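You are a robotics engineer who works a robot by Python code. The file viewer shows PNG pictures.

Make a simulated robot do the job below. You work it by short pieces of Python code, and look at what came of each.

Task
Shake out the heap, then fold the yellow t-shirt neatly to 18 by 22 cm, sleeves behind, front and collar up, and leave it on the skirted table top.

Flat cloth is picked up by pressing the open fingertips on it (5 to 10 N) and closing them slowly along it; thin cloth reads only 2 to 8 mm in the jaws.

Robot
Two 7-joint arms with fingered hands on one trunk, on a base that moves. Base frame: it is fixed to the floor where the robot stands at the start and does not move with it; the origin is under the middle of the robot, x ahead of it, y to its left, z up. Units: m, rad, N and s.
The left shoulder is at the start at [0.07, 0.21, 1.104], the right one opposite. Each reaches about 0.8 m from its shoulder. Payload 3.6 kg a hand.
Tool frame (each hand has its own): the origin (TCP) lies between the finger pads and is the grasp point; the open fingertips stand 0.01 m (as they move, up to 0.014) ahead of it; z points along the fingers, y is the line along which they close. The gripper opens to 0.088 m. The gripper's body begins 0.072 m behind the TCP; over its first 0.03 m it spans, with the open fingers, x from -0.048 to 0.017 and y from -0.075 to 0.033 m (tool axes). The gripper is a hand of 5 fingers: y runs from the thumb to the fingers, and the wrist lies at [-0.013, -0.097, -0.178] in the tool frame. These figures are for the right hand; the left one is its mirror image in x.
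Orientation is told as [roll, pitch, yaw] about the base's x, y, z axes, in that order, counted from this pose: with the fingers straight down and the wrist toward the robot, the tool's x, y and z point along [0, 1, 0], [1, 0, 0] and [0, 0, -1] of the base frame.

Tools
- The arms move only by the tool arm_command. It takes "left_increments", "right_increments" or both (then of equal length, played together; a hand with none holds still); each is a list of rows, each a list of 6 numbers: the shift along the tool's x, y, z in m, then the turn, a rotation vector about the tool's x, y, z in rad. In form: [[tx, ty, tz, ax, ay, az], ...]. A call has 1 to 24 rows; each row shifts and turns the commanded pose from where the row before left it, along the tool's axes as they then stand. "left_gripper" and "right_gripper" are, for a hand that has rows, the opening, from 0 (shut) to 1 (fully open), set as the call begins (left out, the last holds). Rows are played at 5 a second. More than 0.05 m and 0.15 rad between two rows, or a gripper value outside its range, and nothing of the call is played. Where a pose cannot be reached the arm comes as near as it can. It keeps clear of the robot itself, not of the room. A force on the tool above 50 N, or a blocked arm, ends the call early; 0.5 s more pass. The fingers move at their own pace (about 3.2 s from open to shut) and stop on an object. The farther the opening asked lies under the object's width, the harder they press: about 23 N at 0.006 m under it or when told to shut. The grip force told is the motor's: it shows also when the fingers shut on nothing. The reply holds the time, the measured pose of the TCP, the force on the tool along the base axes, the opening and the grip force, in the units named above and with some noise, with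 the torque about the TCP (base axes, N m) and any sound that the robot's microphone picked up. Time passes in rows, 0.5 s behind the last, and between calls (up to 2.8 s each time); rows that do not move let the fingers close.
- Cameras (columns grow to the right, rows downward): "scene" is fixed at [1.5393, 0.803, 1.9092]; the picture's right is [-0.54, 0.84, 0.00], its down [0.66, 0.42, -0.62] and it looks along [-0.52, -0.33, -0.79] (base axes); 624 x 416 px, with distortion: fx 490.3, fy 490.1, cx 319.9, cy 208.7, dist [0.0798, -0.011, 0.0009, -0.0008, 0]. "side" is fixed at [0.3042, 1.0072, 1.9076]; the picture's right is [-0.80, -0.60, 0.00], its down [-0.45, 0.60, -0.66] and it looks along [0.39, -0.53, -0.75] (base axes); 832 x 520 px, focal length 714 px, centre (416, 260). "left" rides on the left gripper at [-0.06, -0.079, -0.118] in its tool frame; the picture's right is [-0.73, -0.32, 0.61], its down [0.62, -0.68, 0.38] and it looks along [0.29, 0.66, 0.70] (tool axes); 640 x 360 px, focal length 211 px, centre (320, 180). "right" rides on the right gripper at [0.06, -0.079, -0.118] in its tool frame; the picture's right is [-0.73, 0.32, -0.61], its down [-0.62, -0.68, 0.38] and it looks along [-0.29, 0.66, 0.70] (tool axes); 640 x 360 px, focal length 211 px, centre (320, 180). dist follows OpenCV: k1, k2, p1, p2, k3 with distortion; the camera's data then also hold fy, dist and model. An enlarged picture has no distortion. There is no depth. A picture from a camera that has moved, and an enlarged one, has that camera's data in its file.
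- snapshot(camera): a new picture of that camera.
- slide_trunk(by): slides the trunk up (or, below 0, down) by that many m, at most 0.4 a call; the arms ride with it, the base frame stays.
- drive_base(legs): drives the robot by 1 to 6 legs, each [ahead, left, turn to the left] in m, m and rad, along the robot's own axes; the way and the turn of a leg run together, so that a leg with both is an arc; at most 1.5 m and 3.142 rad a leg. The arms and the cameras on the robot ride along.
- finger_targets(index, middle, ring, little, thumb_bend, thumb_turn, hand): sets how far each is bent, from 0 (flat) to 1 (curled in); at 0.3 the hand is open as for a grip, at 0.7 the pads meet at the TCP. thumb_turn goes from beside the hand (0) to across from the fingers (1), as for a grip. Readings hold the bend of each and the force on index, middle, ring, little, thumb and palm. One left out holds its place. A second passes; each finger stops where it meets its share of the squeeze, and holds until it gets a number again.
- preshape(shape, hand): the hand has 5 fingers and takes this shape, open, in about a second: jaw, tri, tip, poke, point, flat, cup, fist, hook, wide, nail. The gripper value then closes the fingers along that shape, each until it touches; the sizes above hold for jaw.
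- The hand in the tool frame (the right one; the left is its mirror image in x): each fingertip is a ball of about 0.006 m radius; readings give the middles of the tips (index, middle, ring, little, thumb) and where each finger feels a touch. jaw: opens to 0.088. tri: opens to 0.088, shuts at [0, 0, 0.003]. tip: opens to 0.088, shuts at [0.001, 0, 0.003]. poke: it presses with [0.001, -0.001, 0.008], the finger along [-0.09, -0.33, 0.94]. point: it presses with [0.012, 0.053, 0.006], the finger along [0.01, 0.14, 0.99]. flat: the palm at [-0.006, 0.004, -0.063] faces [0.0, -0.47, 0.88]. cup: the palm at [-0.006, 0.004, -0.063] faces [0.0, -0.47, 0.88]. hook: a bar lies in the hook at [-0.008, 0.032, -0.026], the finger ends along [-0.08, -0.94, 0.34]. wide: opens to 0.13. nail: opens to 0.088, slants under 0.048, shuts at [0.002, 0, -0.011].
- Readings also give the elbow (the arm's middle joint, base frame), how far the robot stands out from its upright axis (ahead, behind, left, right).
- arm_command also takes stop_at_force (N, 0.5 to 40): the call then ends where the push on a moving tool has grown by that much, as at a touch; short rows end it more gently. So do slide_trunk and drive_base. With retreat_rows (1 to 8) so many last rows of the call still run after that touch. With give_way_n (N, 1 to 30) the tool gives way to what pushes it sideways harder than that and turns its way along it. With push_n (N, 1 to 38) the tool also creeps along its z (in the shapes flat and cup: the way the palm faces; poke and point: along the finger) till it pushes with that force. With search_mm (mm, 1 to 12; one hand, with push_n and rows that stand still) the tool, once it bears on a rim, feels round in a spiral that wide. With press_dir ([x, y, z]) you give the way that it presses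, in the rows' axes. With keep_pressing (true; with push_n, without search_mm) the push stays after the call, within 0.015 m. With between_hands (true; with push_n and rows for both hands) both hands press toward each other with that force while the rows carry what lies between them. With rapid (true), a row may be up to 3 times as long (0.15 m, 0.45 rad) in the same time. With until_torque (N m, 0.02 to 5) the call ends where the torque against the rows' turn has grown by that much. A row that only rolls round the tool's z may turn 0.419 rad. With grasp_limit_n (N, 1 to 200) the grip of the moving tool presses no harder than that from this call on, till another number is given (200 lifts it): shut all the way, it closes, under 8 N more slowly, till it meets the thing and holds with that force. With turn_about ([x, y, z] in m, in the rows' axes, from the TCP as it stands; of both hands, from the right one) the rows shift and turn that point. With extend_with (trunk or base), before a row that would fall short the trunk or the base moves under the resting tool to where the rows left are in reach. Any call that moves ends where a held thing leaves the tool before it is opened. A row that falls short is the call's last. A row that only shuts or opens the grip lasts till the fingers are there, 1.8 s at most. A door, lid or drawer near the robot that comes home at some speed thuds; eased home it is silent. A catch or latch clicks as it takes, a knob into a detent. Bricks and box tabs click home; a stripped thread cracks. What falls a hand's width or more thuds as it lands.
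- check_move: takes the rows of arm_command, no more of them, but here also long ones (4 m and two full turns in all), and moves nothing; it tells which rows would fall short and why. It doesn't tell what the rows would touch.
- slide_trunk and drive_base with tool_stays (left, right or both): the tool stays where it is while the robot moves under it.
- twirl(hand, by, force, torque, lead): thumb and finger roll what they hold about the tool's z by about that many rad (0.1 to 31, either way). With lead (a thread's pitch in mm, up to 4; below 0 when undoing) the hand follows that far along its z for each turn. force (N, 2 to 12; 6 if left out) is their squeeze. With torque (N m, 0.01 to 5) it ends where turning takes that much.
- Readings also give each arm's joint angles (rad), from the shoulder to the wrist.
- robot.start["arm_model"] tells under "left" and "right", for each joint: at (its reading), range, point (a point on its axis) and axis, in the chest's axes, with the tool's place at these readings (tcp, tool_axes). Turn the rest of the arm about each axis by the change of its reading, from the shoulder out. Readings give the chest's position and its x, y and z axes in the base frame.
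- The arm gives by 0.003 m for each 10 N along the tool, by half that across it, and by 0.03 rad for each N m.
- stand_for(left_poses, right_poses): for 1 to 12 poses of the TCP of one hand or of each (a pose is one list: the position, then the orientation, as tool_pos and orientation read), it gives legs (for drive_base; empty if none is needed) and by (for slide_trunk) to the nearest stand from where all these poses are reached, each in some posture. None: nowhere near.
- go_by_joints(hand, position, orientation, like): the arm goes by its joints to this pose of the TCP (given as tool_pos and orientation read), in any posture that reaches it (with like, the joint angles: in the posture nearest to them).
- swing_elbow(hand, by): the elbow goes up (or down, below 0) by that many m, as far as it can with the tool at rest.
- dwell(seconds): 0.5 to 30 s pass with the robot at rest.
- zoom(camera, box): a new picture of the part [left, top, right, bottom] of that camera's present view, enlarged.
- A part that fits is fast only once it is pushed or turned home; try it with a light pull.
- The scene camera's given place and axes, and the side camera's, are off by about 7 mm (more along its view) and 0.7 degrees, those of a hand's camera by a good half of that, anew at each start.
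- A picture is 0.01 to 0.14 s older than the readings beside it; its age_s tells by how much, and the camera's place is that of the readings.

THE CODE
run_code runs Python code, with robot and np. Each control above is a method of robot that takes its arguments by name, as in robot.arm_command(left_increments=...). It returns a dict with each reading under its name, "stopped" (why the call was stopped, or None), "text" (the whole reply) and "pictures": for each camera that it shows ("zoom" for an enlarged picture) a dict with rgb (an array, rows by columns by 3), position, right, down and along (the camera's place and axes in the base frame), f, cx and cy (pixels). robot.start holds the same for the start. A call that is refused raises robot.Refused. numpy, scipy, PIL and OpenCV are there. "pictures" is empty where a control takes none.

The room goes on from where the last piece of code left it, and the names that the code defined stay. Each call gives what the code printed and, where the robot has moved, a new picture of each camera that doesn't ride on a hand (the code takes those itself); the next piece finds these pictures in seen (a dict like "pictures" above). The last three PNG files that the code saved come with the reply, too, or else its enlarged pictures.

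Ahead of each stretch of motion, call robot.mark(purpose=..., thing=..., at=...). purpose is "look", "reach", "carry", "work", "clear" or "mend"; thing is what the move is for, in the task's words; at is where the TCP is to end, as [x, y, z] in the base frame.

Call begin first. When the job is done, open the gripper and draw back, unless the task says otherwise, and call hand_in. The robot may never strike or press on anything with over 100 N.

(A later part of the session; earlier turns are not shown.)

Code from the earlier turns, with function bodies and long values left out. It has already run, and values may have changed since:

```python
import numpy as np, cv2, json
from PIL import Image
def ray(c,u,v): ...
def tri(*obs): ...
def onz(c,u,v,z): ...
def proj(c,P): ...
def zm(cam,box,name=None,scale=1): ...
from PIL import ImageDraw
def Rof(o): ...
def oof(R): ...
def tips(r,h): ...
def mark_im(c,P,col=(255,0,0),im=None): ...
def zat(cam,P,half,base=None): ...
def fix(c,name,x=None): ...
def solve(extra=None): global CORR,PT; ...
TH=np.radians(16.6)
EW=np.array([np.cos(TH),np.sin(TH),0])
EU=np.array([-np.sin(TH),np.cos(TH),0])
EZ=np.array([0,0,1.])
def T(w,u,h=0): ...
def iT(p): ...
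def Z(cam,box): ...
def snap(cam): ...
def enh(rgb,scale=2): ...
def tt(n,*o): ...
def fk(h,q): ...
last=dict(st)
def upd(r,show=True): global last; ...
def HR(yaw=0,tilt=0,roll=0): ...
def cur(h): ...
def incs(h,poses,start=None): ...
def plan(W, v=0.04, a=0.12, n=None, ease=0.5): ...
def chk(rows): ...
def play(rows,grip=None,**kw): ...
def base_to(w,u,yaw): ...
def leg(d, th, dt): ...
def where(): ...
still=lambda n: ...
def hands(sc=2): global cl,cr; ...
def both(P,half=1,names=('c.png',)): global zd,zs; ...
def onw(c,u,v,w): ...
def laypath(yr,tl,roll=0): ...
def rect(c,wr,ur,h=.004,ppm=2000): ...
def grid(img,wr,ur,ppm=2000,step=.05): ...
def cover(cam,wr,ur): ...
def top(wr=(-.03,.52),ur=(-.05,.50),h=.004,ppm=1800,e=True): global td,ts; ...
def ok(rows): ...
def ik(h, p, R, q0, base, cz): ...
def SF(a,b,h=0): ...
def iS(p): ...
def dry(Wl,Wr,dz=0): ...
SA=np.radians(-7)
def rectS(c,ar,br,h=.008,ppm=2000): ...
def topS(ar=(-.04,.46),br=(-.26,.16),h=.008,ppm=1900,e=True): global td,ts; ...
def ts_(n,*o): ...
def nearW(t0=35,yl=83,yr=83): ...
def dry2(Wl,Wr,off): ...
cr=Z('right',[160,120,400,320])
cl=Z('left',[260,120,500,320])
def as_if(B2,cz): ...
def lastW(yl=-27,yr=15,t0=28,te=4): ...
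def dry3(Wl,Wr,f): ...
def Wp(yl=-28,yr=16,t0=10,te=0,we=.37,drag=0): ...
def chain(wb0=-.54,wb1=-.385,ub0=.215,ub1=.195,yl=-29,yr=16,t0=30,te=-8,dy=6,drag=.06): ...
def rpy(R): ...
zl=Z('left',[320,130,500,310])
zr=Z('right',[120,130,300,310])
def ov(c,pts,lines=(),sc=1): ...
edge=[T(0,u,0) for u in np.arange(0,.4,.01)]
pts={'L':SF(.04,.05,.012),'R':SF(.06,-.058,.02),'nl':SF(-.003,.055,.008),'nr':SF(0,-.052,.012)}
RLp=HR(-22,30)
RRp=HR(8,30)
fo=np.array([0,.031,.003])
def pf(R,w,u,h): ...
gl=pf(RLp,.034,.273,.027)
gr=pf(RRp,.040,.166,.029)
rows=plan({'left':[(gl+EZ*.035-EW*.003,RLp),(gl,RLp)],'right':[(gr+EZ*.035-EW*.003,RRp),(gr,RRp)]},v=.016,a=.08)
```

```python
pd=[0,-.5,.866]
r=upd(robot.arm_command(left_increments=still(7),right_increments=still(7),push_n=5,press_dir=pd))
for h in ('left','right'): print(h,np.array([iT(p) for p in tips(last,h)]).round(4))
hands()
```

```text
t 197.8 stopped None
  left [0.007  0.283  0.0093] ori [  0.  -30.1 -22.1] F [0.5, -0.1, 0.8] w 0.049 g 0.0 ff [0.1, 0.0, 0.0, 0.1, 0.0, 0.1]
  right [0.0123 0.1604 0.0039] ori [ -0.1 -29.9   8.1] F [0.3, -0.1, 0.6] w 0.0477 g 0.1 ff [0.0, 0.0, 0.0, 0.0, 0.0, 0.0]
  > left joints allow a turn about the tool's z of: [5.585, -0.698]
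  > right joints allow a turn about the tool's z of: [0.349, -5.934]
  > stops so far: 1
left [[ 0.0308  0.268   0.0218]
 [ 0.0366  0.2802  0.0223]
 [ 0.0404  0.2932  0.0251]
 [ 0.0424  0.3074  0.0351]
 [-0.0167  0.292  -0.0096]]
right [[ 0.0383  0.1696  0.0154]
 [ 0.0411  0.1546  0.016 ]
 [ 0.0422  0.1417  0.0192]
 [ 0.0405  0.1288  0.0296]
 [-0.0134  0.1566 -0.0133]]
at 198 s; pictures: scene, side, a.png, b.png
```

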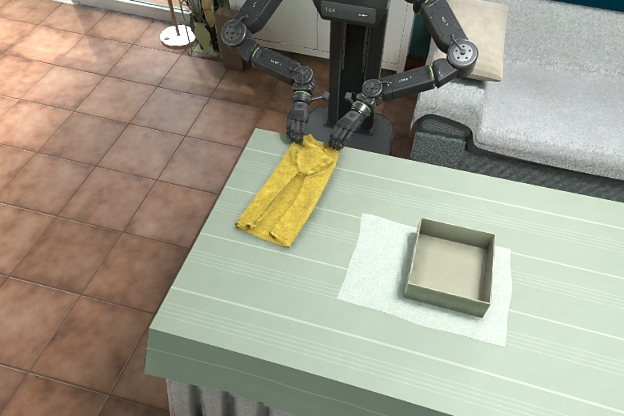

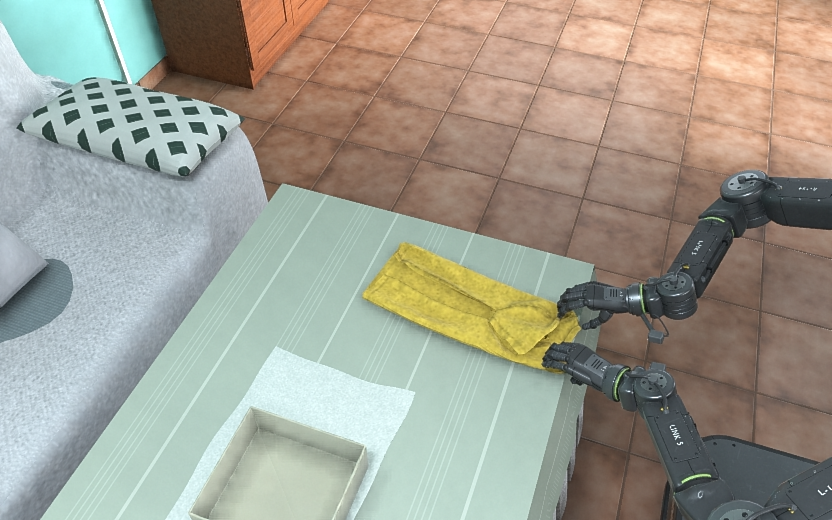

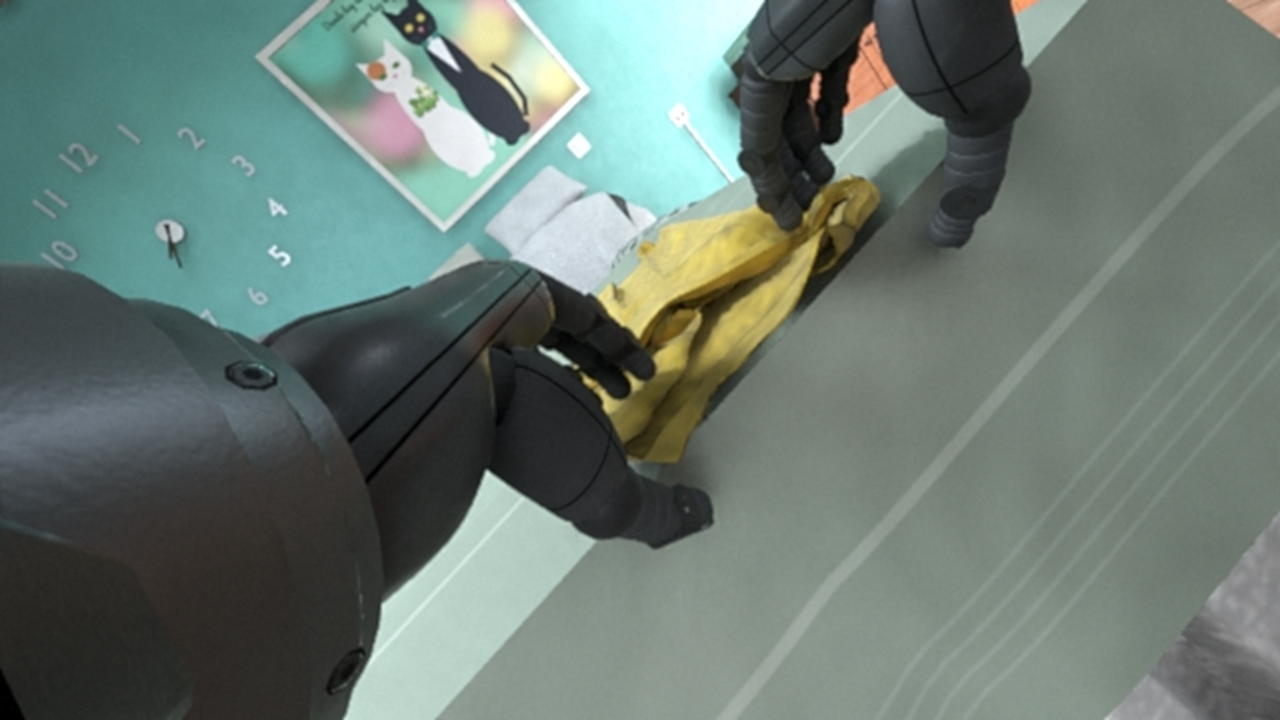

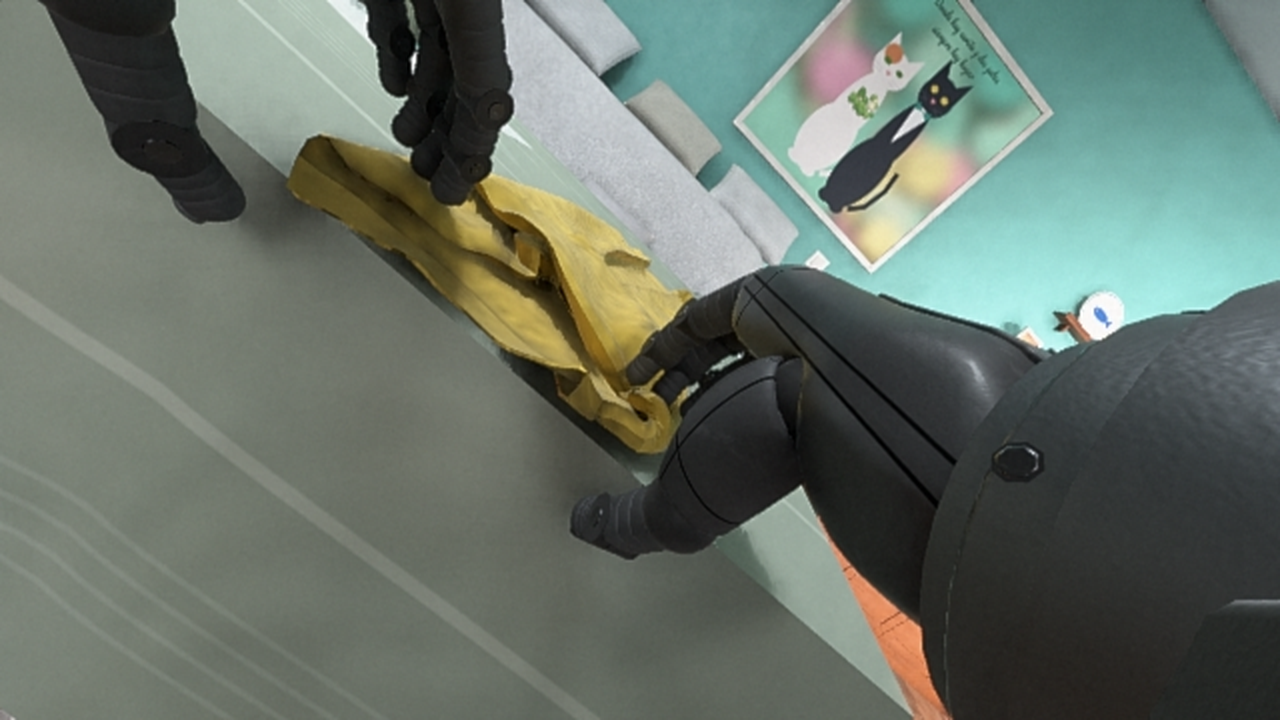

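```python
d=np.array(pd)
L=[[*(d*.003),0,0,0]]*3+still(5);R_=[[*(d*.001),0,0,0]]*3+still(5)
r=upd(robot.arm_command(left_increments=[[float(v) for v in x] for x in L],right_increments=[[float(v) for v in x] for x in R_],push_n=5,press_dir=pd))
for h in ('left','right'): print(h,np.array([iT(p) for p in tips(last,h)]).round(4))
hands()
```

```text
t 200.8 stopped None
  left [ 0.0069  0.2829 -0.0021] ori [  0.  -30.1 -22.1] F [0.3, 0.2, 1.8] w 0.049 g 0.1 ff [0.1, 0.0, 0.1, 0.0, 0.0, 0.0]
  right [ 0.0119  0.1607 -0.0043] ori [ -0.2 -30.3   8.1] F [0.1, -1.2, 5.5] w 0.049 g 0.1 ff [0.0, 0.0, 0.1, 0.1, 0.1, 0.1]
  > left joints allow a turn about the tool's z of: [5.585, -0.873]
  > right joints allow a turn about the tool's z of: [0.349, -5.934]
  > stops so far: 1
left [[ 0.0315  0.2672  0.0105]
 [ 0.0364  0.2801  0.0109]
 [ 0.0402  0.2931  0.0137]
 [ 0.0422  0.3073  0.0237]
 [-0.0168  0.2919 -0.021 ]]
right [[ 0.0395  0.1698  0.0082]
 [ 0.0411  0.1559  0.0096]
 [ 0.0417  0.142   0.0112]
 [ 0.0398  0.1291  0.0216]
 [-0.0137  0.157  -0.0217]]
at 201 s; pictures: scene, side, a.png, b.png
```

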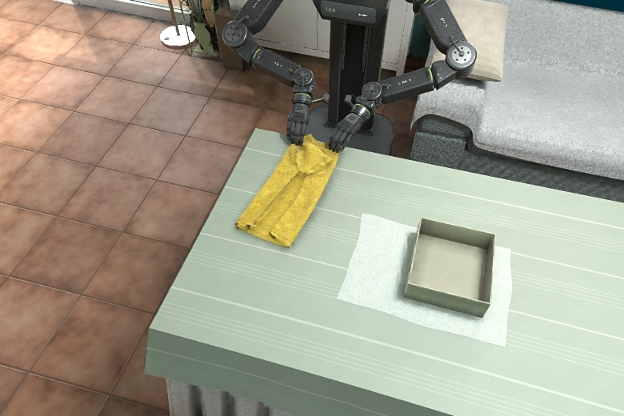

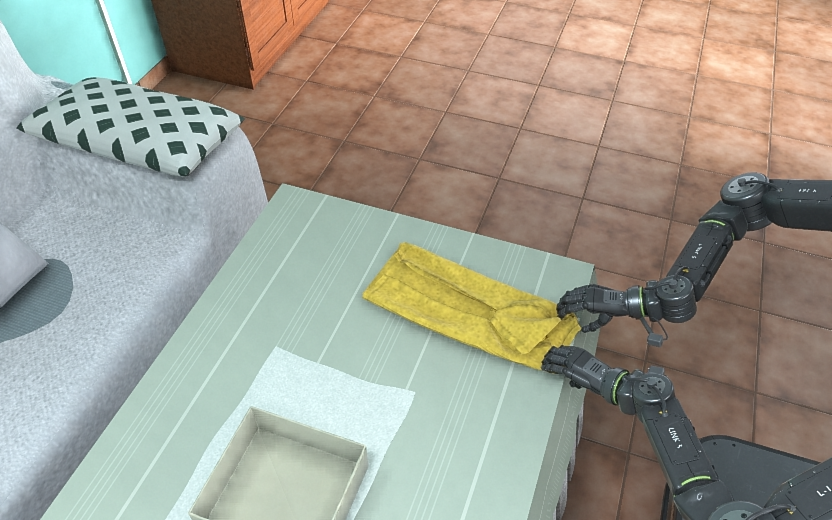

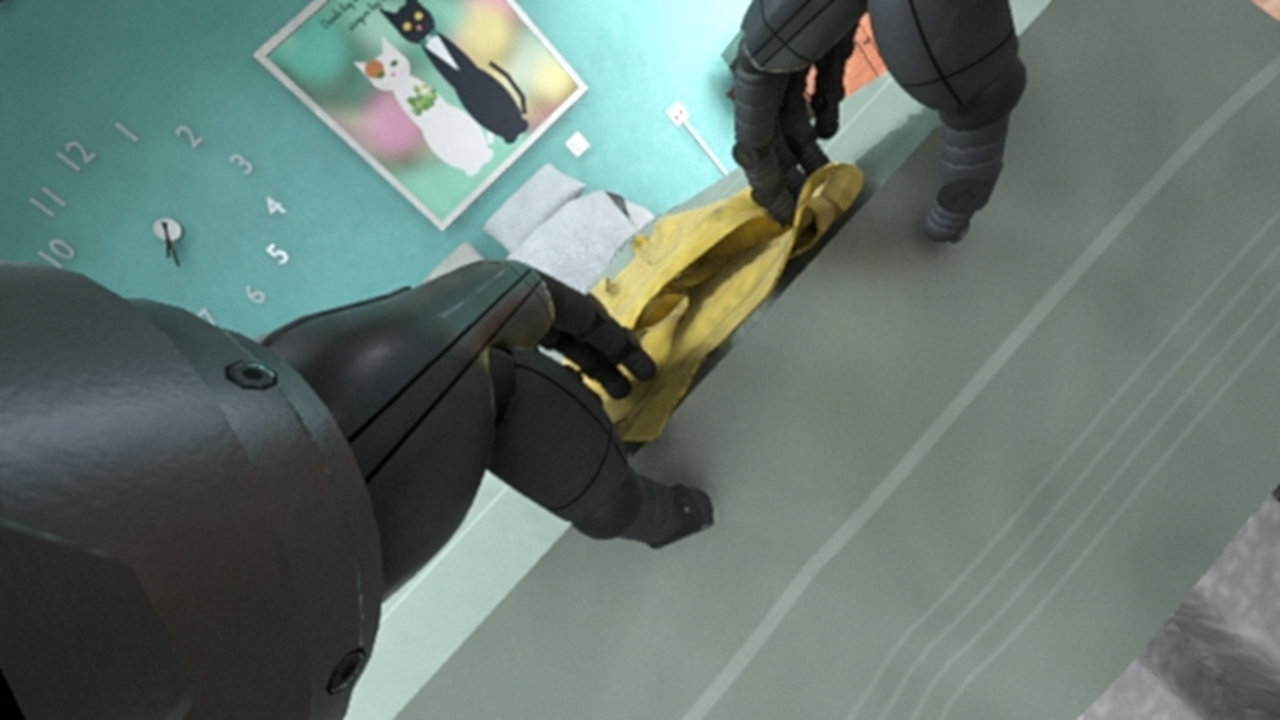

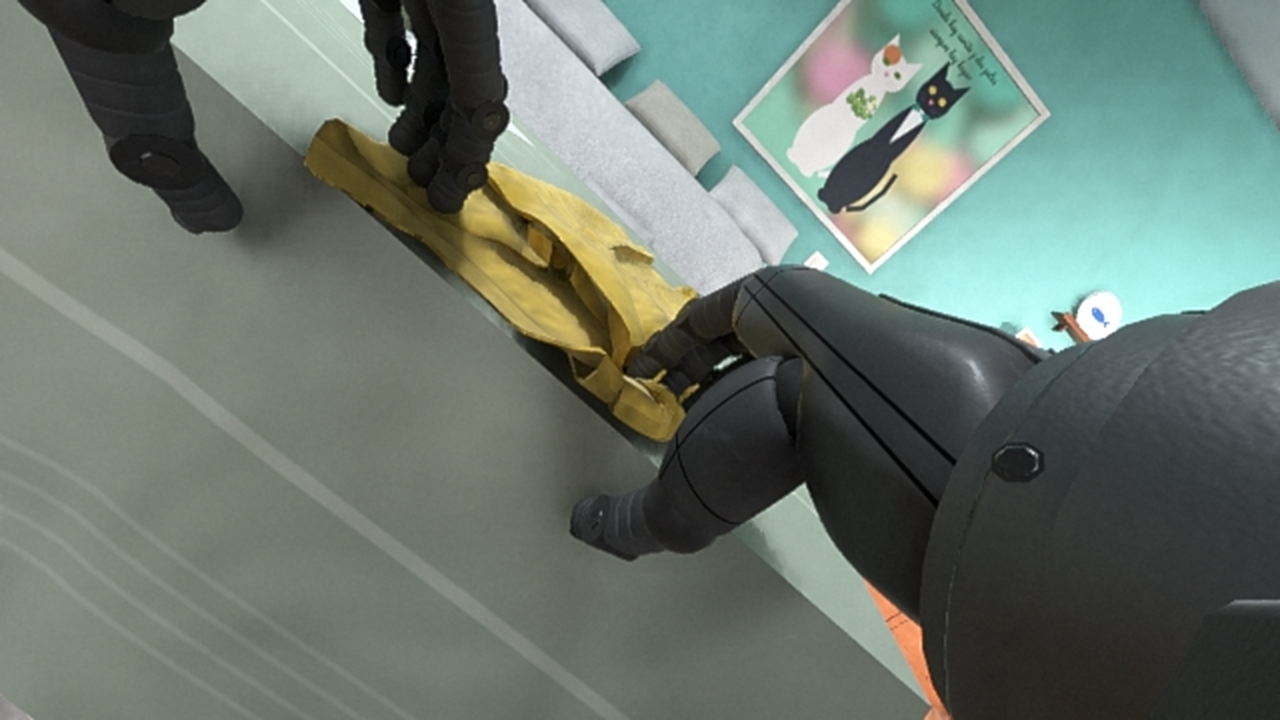

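```python
for n,a,b in (('neck L',(655,440),(305,160)),):
    p,e=tri((cl,a[0]/2,a[1]/2),(cr,b[0]/2,b[1]/2));print(n,'T',iT(p),e)
def shift_rows(h,D,n,extra=0):
    R=cur(h)[1];return [[float(v) for v in (*(R.T@D/n),0,0,0)] for _ in range(n)]+still(extra)
L=shift_rows('left',-EW*.012-EU*.003,7,3);R_=shift_rows('right',-EW*.017+EU*.001+EZ*.002,7,3)
robot.mark(purpose='reach',thing="the yellow t-shirt's shoulders",at=[float(v) for v in T(-.005,.28,.005)])
r=upd(robot.arm_command(left_increments=L,right_increments=R_,left_gripper=0,right_gripper=0,push_n=5,press_dir=pd))
for h in ('left','right'): print(h,np.array([iT(p) for p in tips(last,h)]).round(4))
hands()
```

```text
neck L T [-0.0086  0.2834  0.0044] [0.0006, 0.0006]
t 203.6 stopped None
  left [-0.0043  0.2808  0.0029] ori [  0.2 -30.3 -22.2] F [0.8, -0.5, 5.5] w 0.0034 g 4.5 ff [0.0, 0.0, 0.0, 0.1, 1.3, 0.0]
  right [-0.0044  0.1616  0.0012] ori [ -0.3 -30.3   8.2] F [1.3, 0.5, 4.8] w 0.0238 g 0.0 ff [0.0, 0.0, 0.0, 0.0, 0.1, 0.0]
  > left joints allow a turn about the tool's z of: [5.585, -0.698]
  > right joints allow a turn about the tool's z of: [0.873, -5.934]
  > stops so far: 1
left [[ 0.0101  0.27    0.0092]
 [ 0.0182  0.2829  0.0097]
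 [ 0.0159  0.2987  0.0081]
 [ 0.0057  0.3157  0.0118]
 [-0.0046  0.2798 -0.0011]]
right [[ 0.0146  0.1689  0.0098]
 [ 0.0168  0.1555  0.0082]
 [ 0.0105  0.141   0.0063]
 [-0.0047  0.1256  0.0107]
 [-0.0147  0.1602 -0.0067]]
at 204 s; pictures: scene, side, a.png, b.png
```

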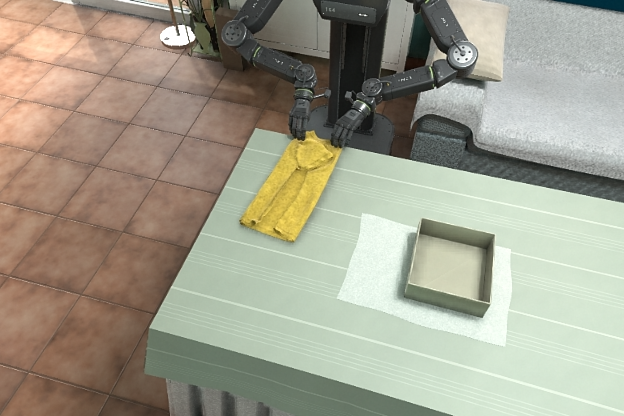

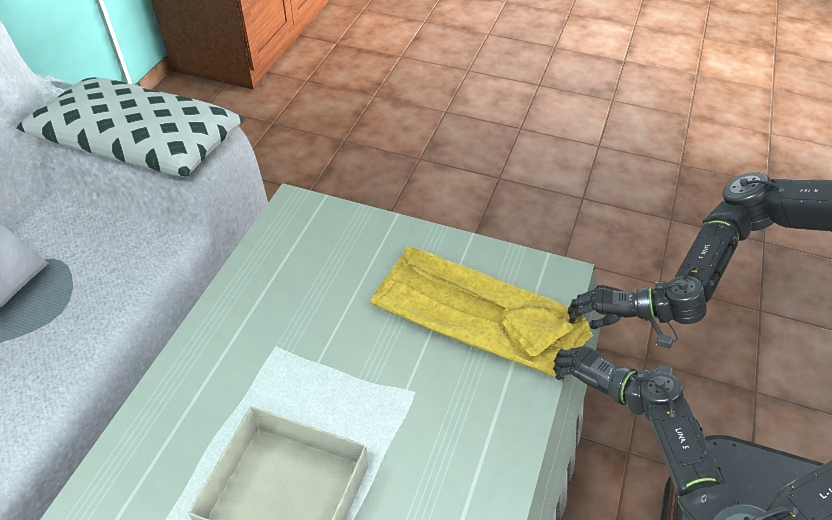

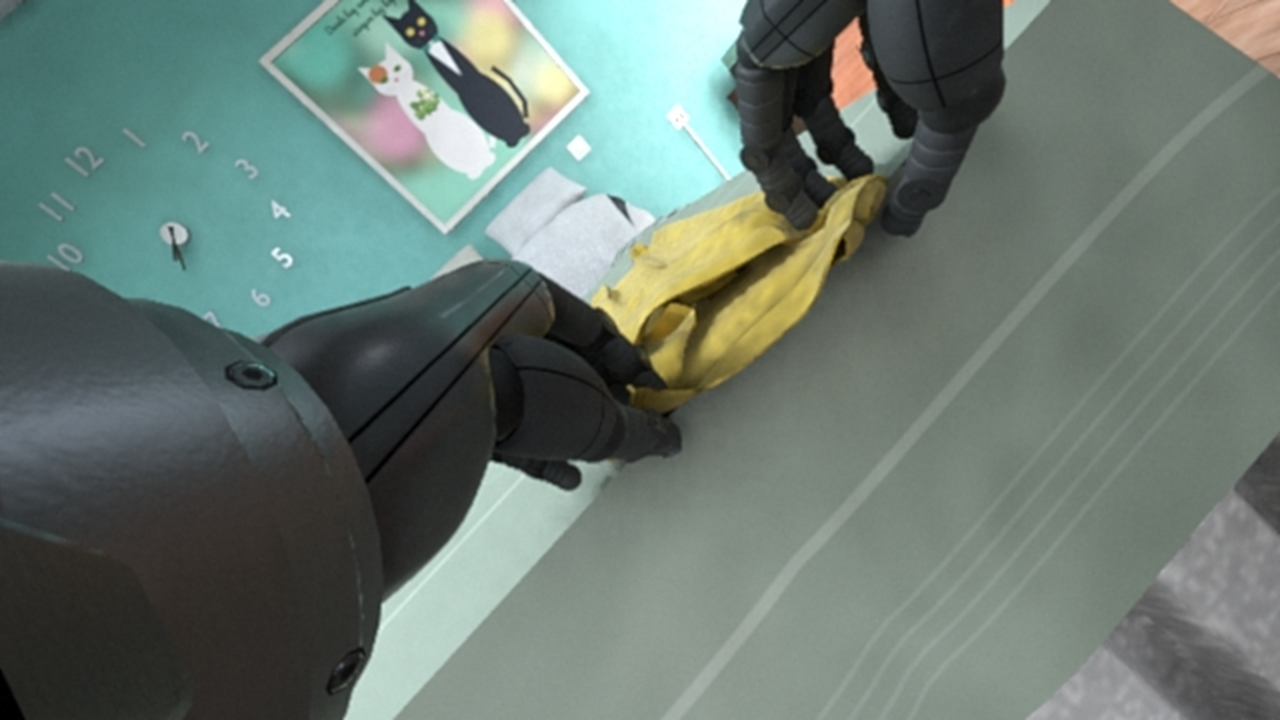

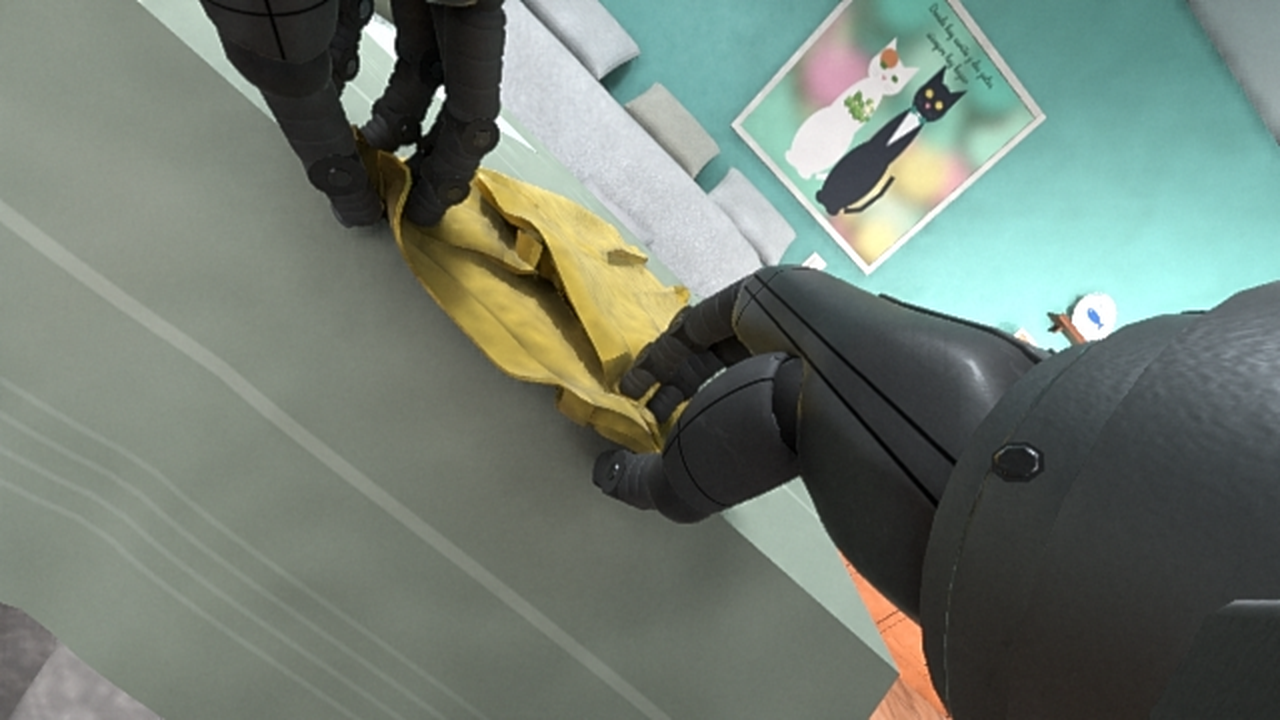

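```python
s=robot.snapshot(camera='left');print(s['text'][:1500])
zl=Z('left',[270,60,470,260]);zr=Z('right',[150,70,370,270])
Image.fromarray(zl['rgb']).resize((1280,720),Image.LANCZOS).save('a.png');Image.fromarray(zr['rgb']).resize((1280,720),Image.LANCZOS).save('b.png')
```

```text
taken
at 205 s; pictures: a.png, b.png
```

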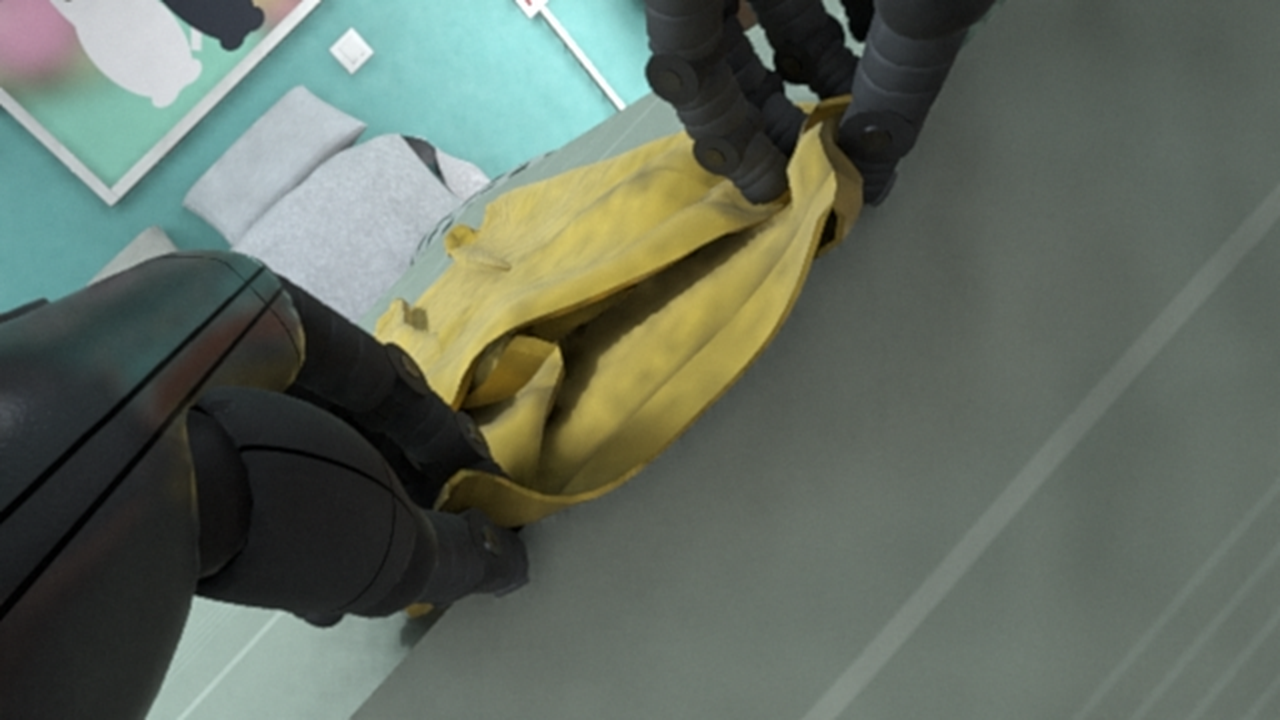

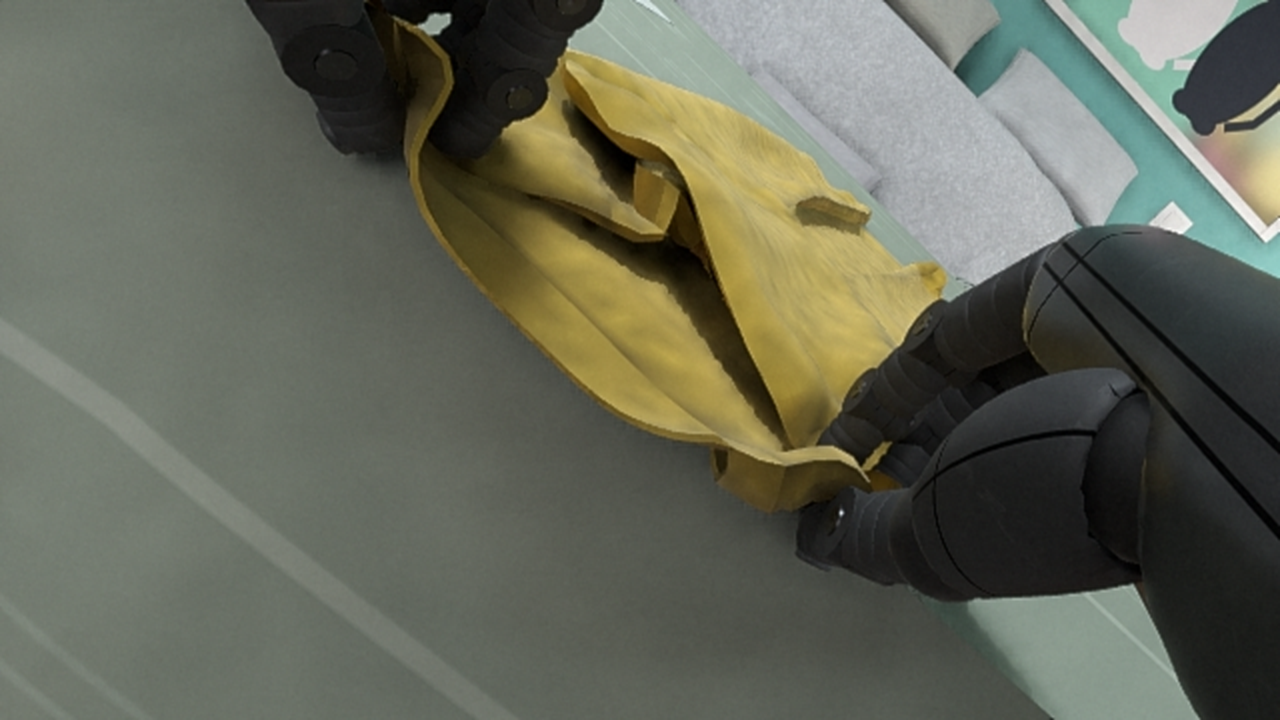

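```python
pl,Rl=cur('left');pr,Rr=cur('right')
W={'left':[(pl-EW*.011,RLp),(pl-EW*.018+EZ*.006,RLp),(pl-EW*.03+EZ*.03,HR(-23,27))],'right':[(pr-EW*.013,RRp),(pr-EW*.020+EZ*.006,RRp),(pr-EW*.03+EZ*.03,HR(9,27))]}
rows=plan(W,v=.005,a=.05,ease=.3)
print(len(rows['left']))
if ok(rows):
    robot.mark(purpose='work',thing="fold the yellow t-shirt's collar half over",at=[float(v) for v in pl-EW*.03+EZ*.03])
    play(rows)
    for h in ('left','right'): print(h,np.array([iT(p) for p in tips(last,h)]).round(4))
    zl=Z('left',[270,60,470,260]);zr=Z('right',[150,70,370,270])
    Image.fromarray(zl['rgb']).resize((1280,720),Image.LANCZOS).save('a.png');Image.fromarray(zr['rgb']).resize((1280,720),Image.LANCZOS).save('b.png')
    both(SF(.02,0,.02),half=.6)
else: chk(rows)
```

```text
12
t 208.3 stopped None
  left [-0.034   0.2802  0.0309] ori [ -0.2 -27.  -22.5] F [0.7, -0.3, 0.6] w 0.0 g 10.3 ff [0.0, 0.0, 0.1, 0.0, 0.1, 0.0]
  right [-0.0343  0.1616  0.0288] ori [  0.3 -26.8   8.9] F [0.5, -0.4, -0.2] w 0.005 g 10.4 ff [0.0, 0.0, 0.0, 0.1, 0.0, 0.0]
  > left joints allow a turn about the tool's z of: [5.585, -0.524]
  > right joints allow a turn about the tool's z of: [0.175, -1.571]
  > stops so far: 1
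left [[-0.0222  0.2699  0.034 ]
 [-0.0166  0.2838  0.0351]
 [-0.0163  0.2979  0.0364]
 [-0.0165  0.311   0.0435]
 [-0.0305  0.2794  0.0302]]
right [[-0.0169  0.1691  0.0346]
 [-0.0142  0.1552  0.0349]
 [-0.0204  0.1403  0.0331]
 [-0.0216  0.1281  0.0438]
 [-0.0296  0.1629  0.0299]]
side picture starts at column 624
at 208 s; pictures: scene, side, a.png, b.png, c.png
```

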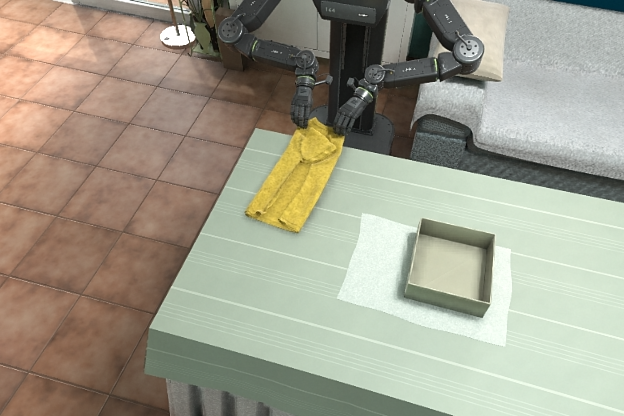

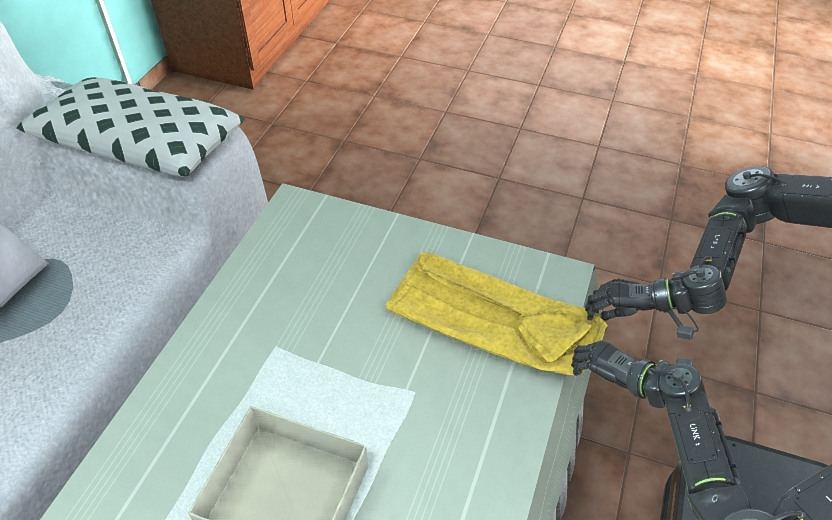

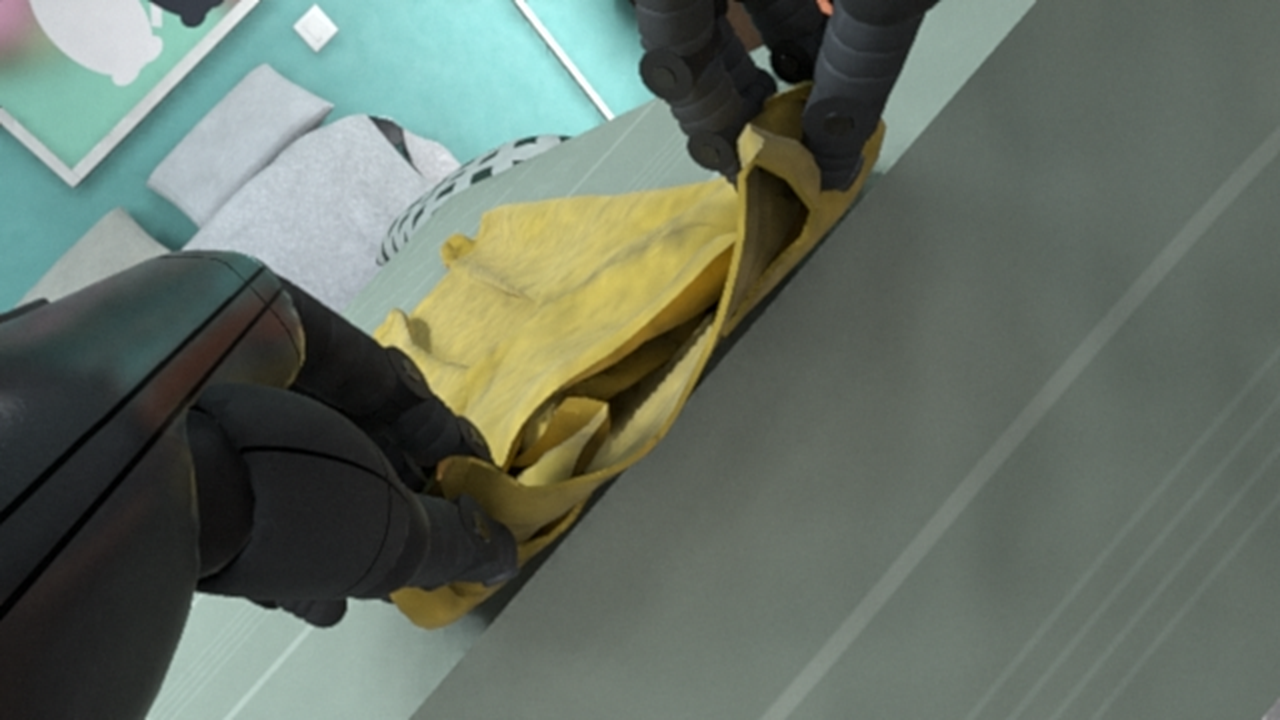

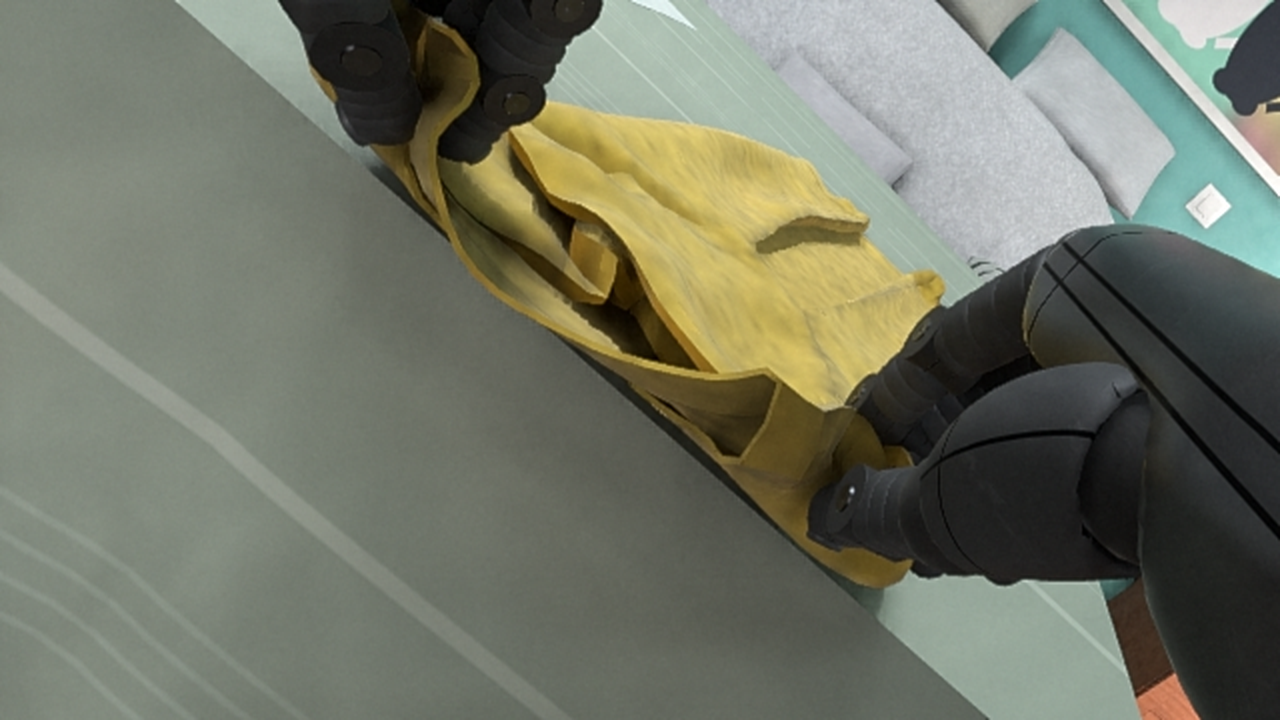

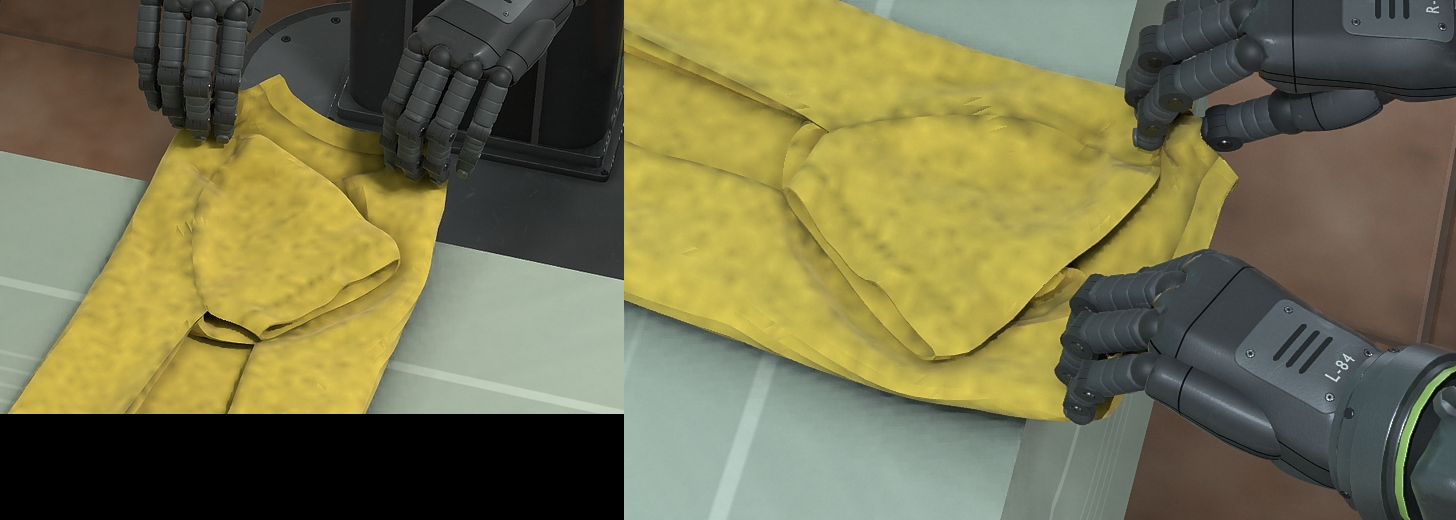

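```python
topS(ar=(-.10,.42),br=(-.16,.16),h=.012,ppm=1900)
for h in ('left','right'): print(h,iS(cur(h)[0]))
for n,a,b in (('neck R',(748,128),(770,372)),('neck L',(450,460),(440,22))):
    p,e=tri((zl,a[0]/2,a[1]/2),(zr,b[0]/2,b[1]/2));print(n,'S',iS(p),e)
```

```text
panel (988, 608, 3)
left [-0.0293  0.0419  0.0309]
right [-0.0152 -0.0758  0.0288]
neck R S [-0.0473 -0.0451  0.0605] [0.0024, 0.0024]
neck L S [-0.0387  0.0301  0.0562] [0.0001, 0.0001]
at 208 s; pictures: top.png
```

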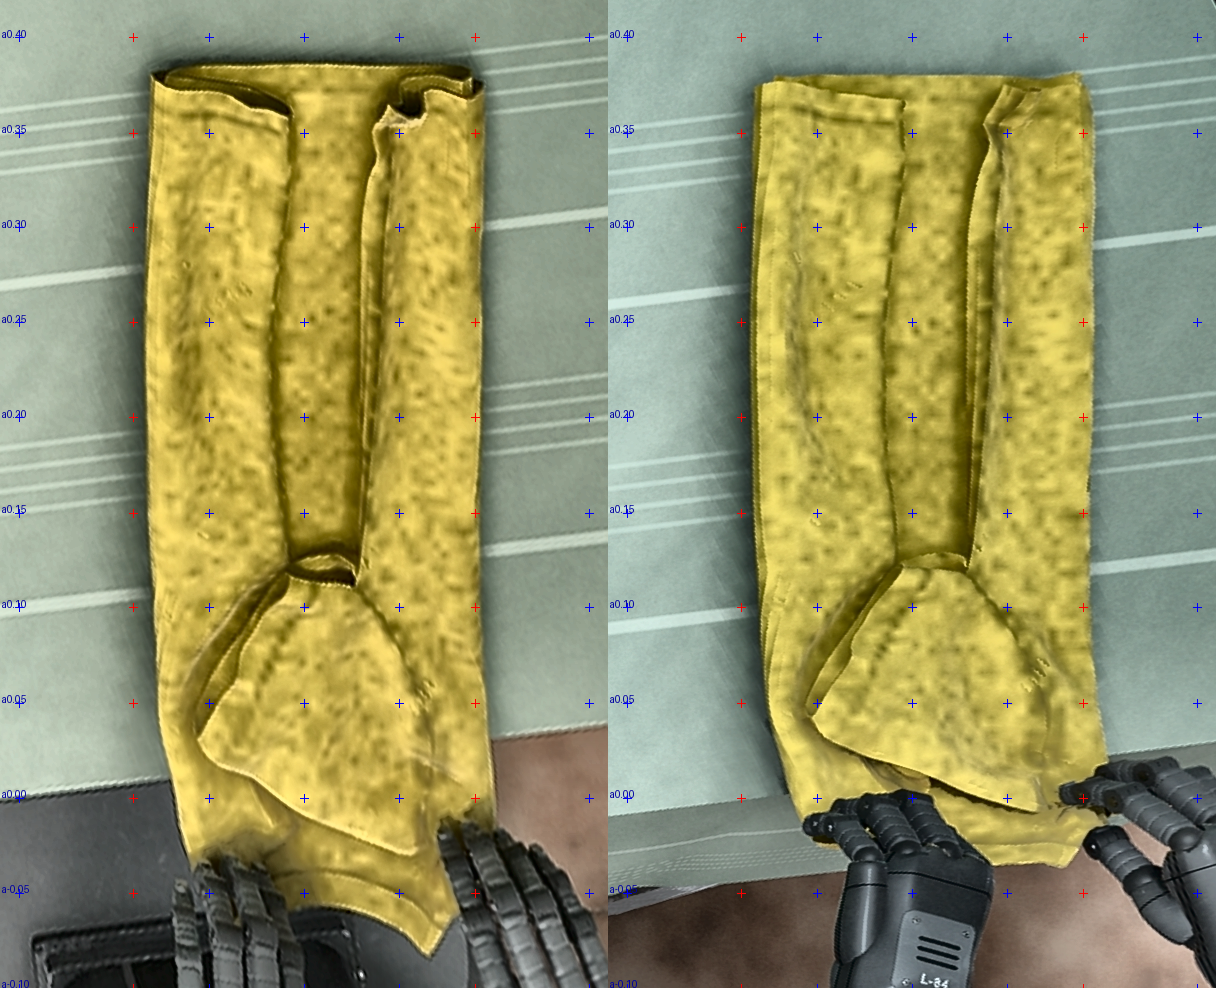

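```python
def chain2(y=21,te=-8,Hm=.332,wb1=-.388):
    cz=last['chest position'][2];x_,y_,th=last['robot x, y, heading'];b=iT(np.array([x_,y_,0]))
    d=wb1-b[0];f1=as_if((wb1,b[1]+d*np.tan(SA),np.degrees(th-TH)),cz)
    out={}
    for h,bb,s,da in (('left',.052,-1,0),('right',-.066,1,.016)):
        Y=-7+s*y
        W=[(SF(-.035+da,bb,.105),HR(Y,8)),f1(SF(.14+da*.3,bb,.105),HR(Y,8)),f1(SF(.25-da,bb,.10),HR(Y,0)),f1(SF(Hm-.012-da,bb,.035),HR(Y,te)),f1(SF(Hm+.01-da,bb,.04),HR(Y,te)),f1(SF(Hm+.01-da,bb,.12),HR(Y,0))]
        out[h]=incs(h,W)
    t=robot.check_move(left_increments=out['left'],right_increments=out['right'])['text']
    return t.split('\nleft fingertips')[0][:500]
for y in (18,22,26):
    for te in (0,-8):
        print(y,te,chain2(y,te))
```

```text
18 0 every row is in reach
18 -8 left hand would fall short: row 5 (row 5: the arm is stretched; short by 0.009 m and 0.0 rad; another posture of the arm reaches the last pose; with extend_with the robot looks for a place from which the rows are in reach)
22 0 every row is in reach
22 -8 left hand would fall short: row 5 (row 5: the arm is stretched; short by 0.012 m and 0.0 rad; another posture of the arm reaches the last pose; with extend_with the robot looks for a place from which the rows are in reach)
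26 0 every row is in reach
26 -8 left hand would fall short: row 5 (row 5: the arm is stretched; short by 0.016 m and 0.0 rad; another posture of the arm reaches the last pose; with extend_with the robot looks for a place from which the rows are in reach)
at 208 s; pictures: scene, side
```

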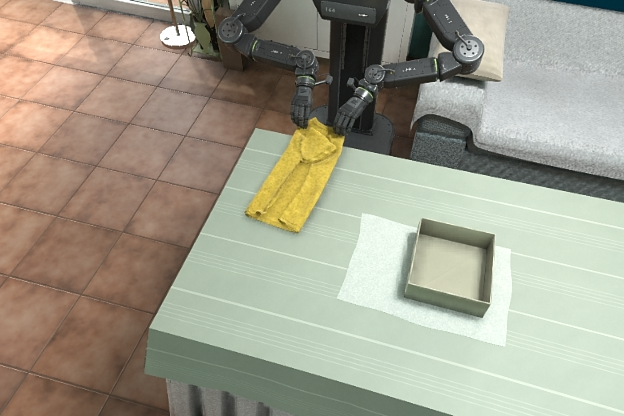

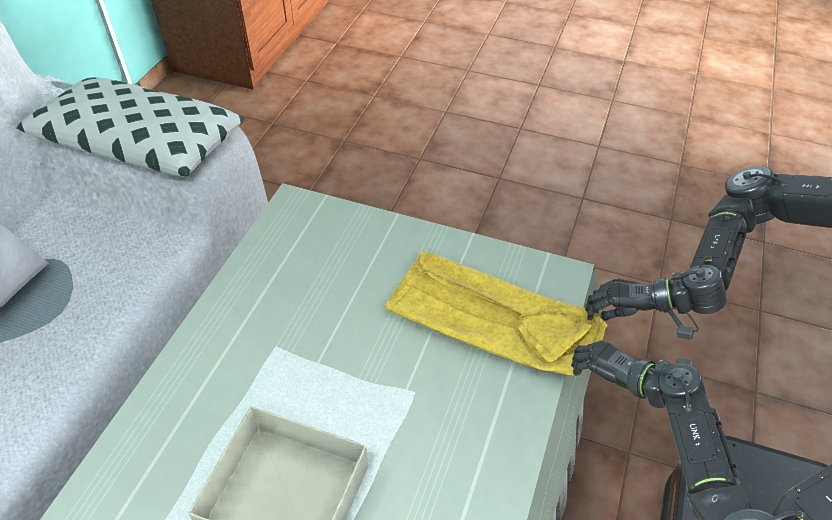

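```python
for h in ('left','right'): print(h,iS(cur(h)[0]))
where()
YL,YR=-27,13
W={'left':[(SF(-.043,.046,.065),HR(-25,18)),(SF(-.048,.052,.105),HR(YL,8))],'right':[(SF(-.028,-.072,.063),HR(11,18)),(SF(-.033,-.066,.103),HR(YR,8))]}
rows=plan(W,v=.012,a=.06)
print(len(rows['left']))
if ok(rows):
    robot.mark(purpose='work',thing="fold the yellow t-shirt's collar half over",at=[float(v) for v in SF(-.048,.052,.105)])
    play(rows)
    topS(ar=(-.10,.42),br=(-.16,.16),h=.012,ppm=1900)
    hands()
else: chk(rows)
```

```text
left [-0.0293  0.0419  0.0309]
right [-0.0152 -0.0758  0.0288]
base [-0.5597  0.1973] 0.6 chest z 1.0684 [-0.604, 0.336]
8
t 210.5 stopped None
  left [-0.0517  0.2918  0.1055] ori [  0.   -7.7 -27.6] F [0.4, -0.3, 0.1] w 0.0 g 10.4 ff [0.1, 0.0, 0.0, 0.1, 0.0, 0.0]
  right [-0.0508  0.1734  0.1031] ori [ 0.1 -7.7 12.7] F [0.7, -0.1, -0.2] w 0.0038 g 10.1 ff [0.0, 0.0, 0.0, 0.0, 0.0, 0.1]
  > left joints allow a turn about the tool's z of: [2.443, -2.618]
  > right joints allow a turn about the tool's z of: [2.094, -2.618]
  > stops so far: 1
panel (988, 608, 3)
at 211 s; pictures: scene, side, top.png, a.png, b.png
```

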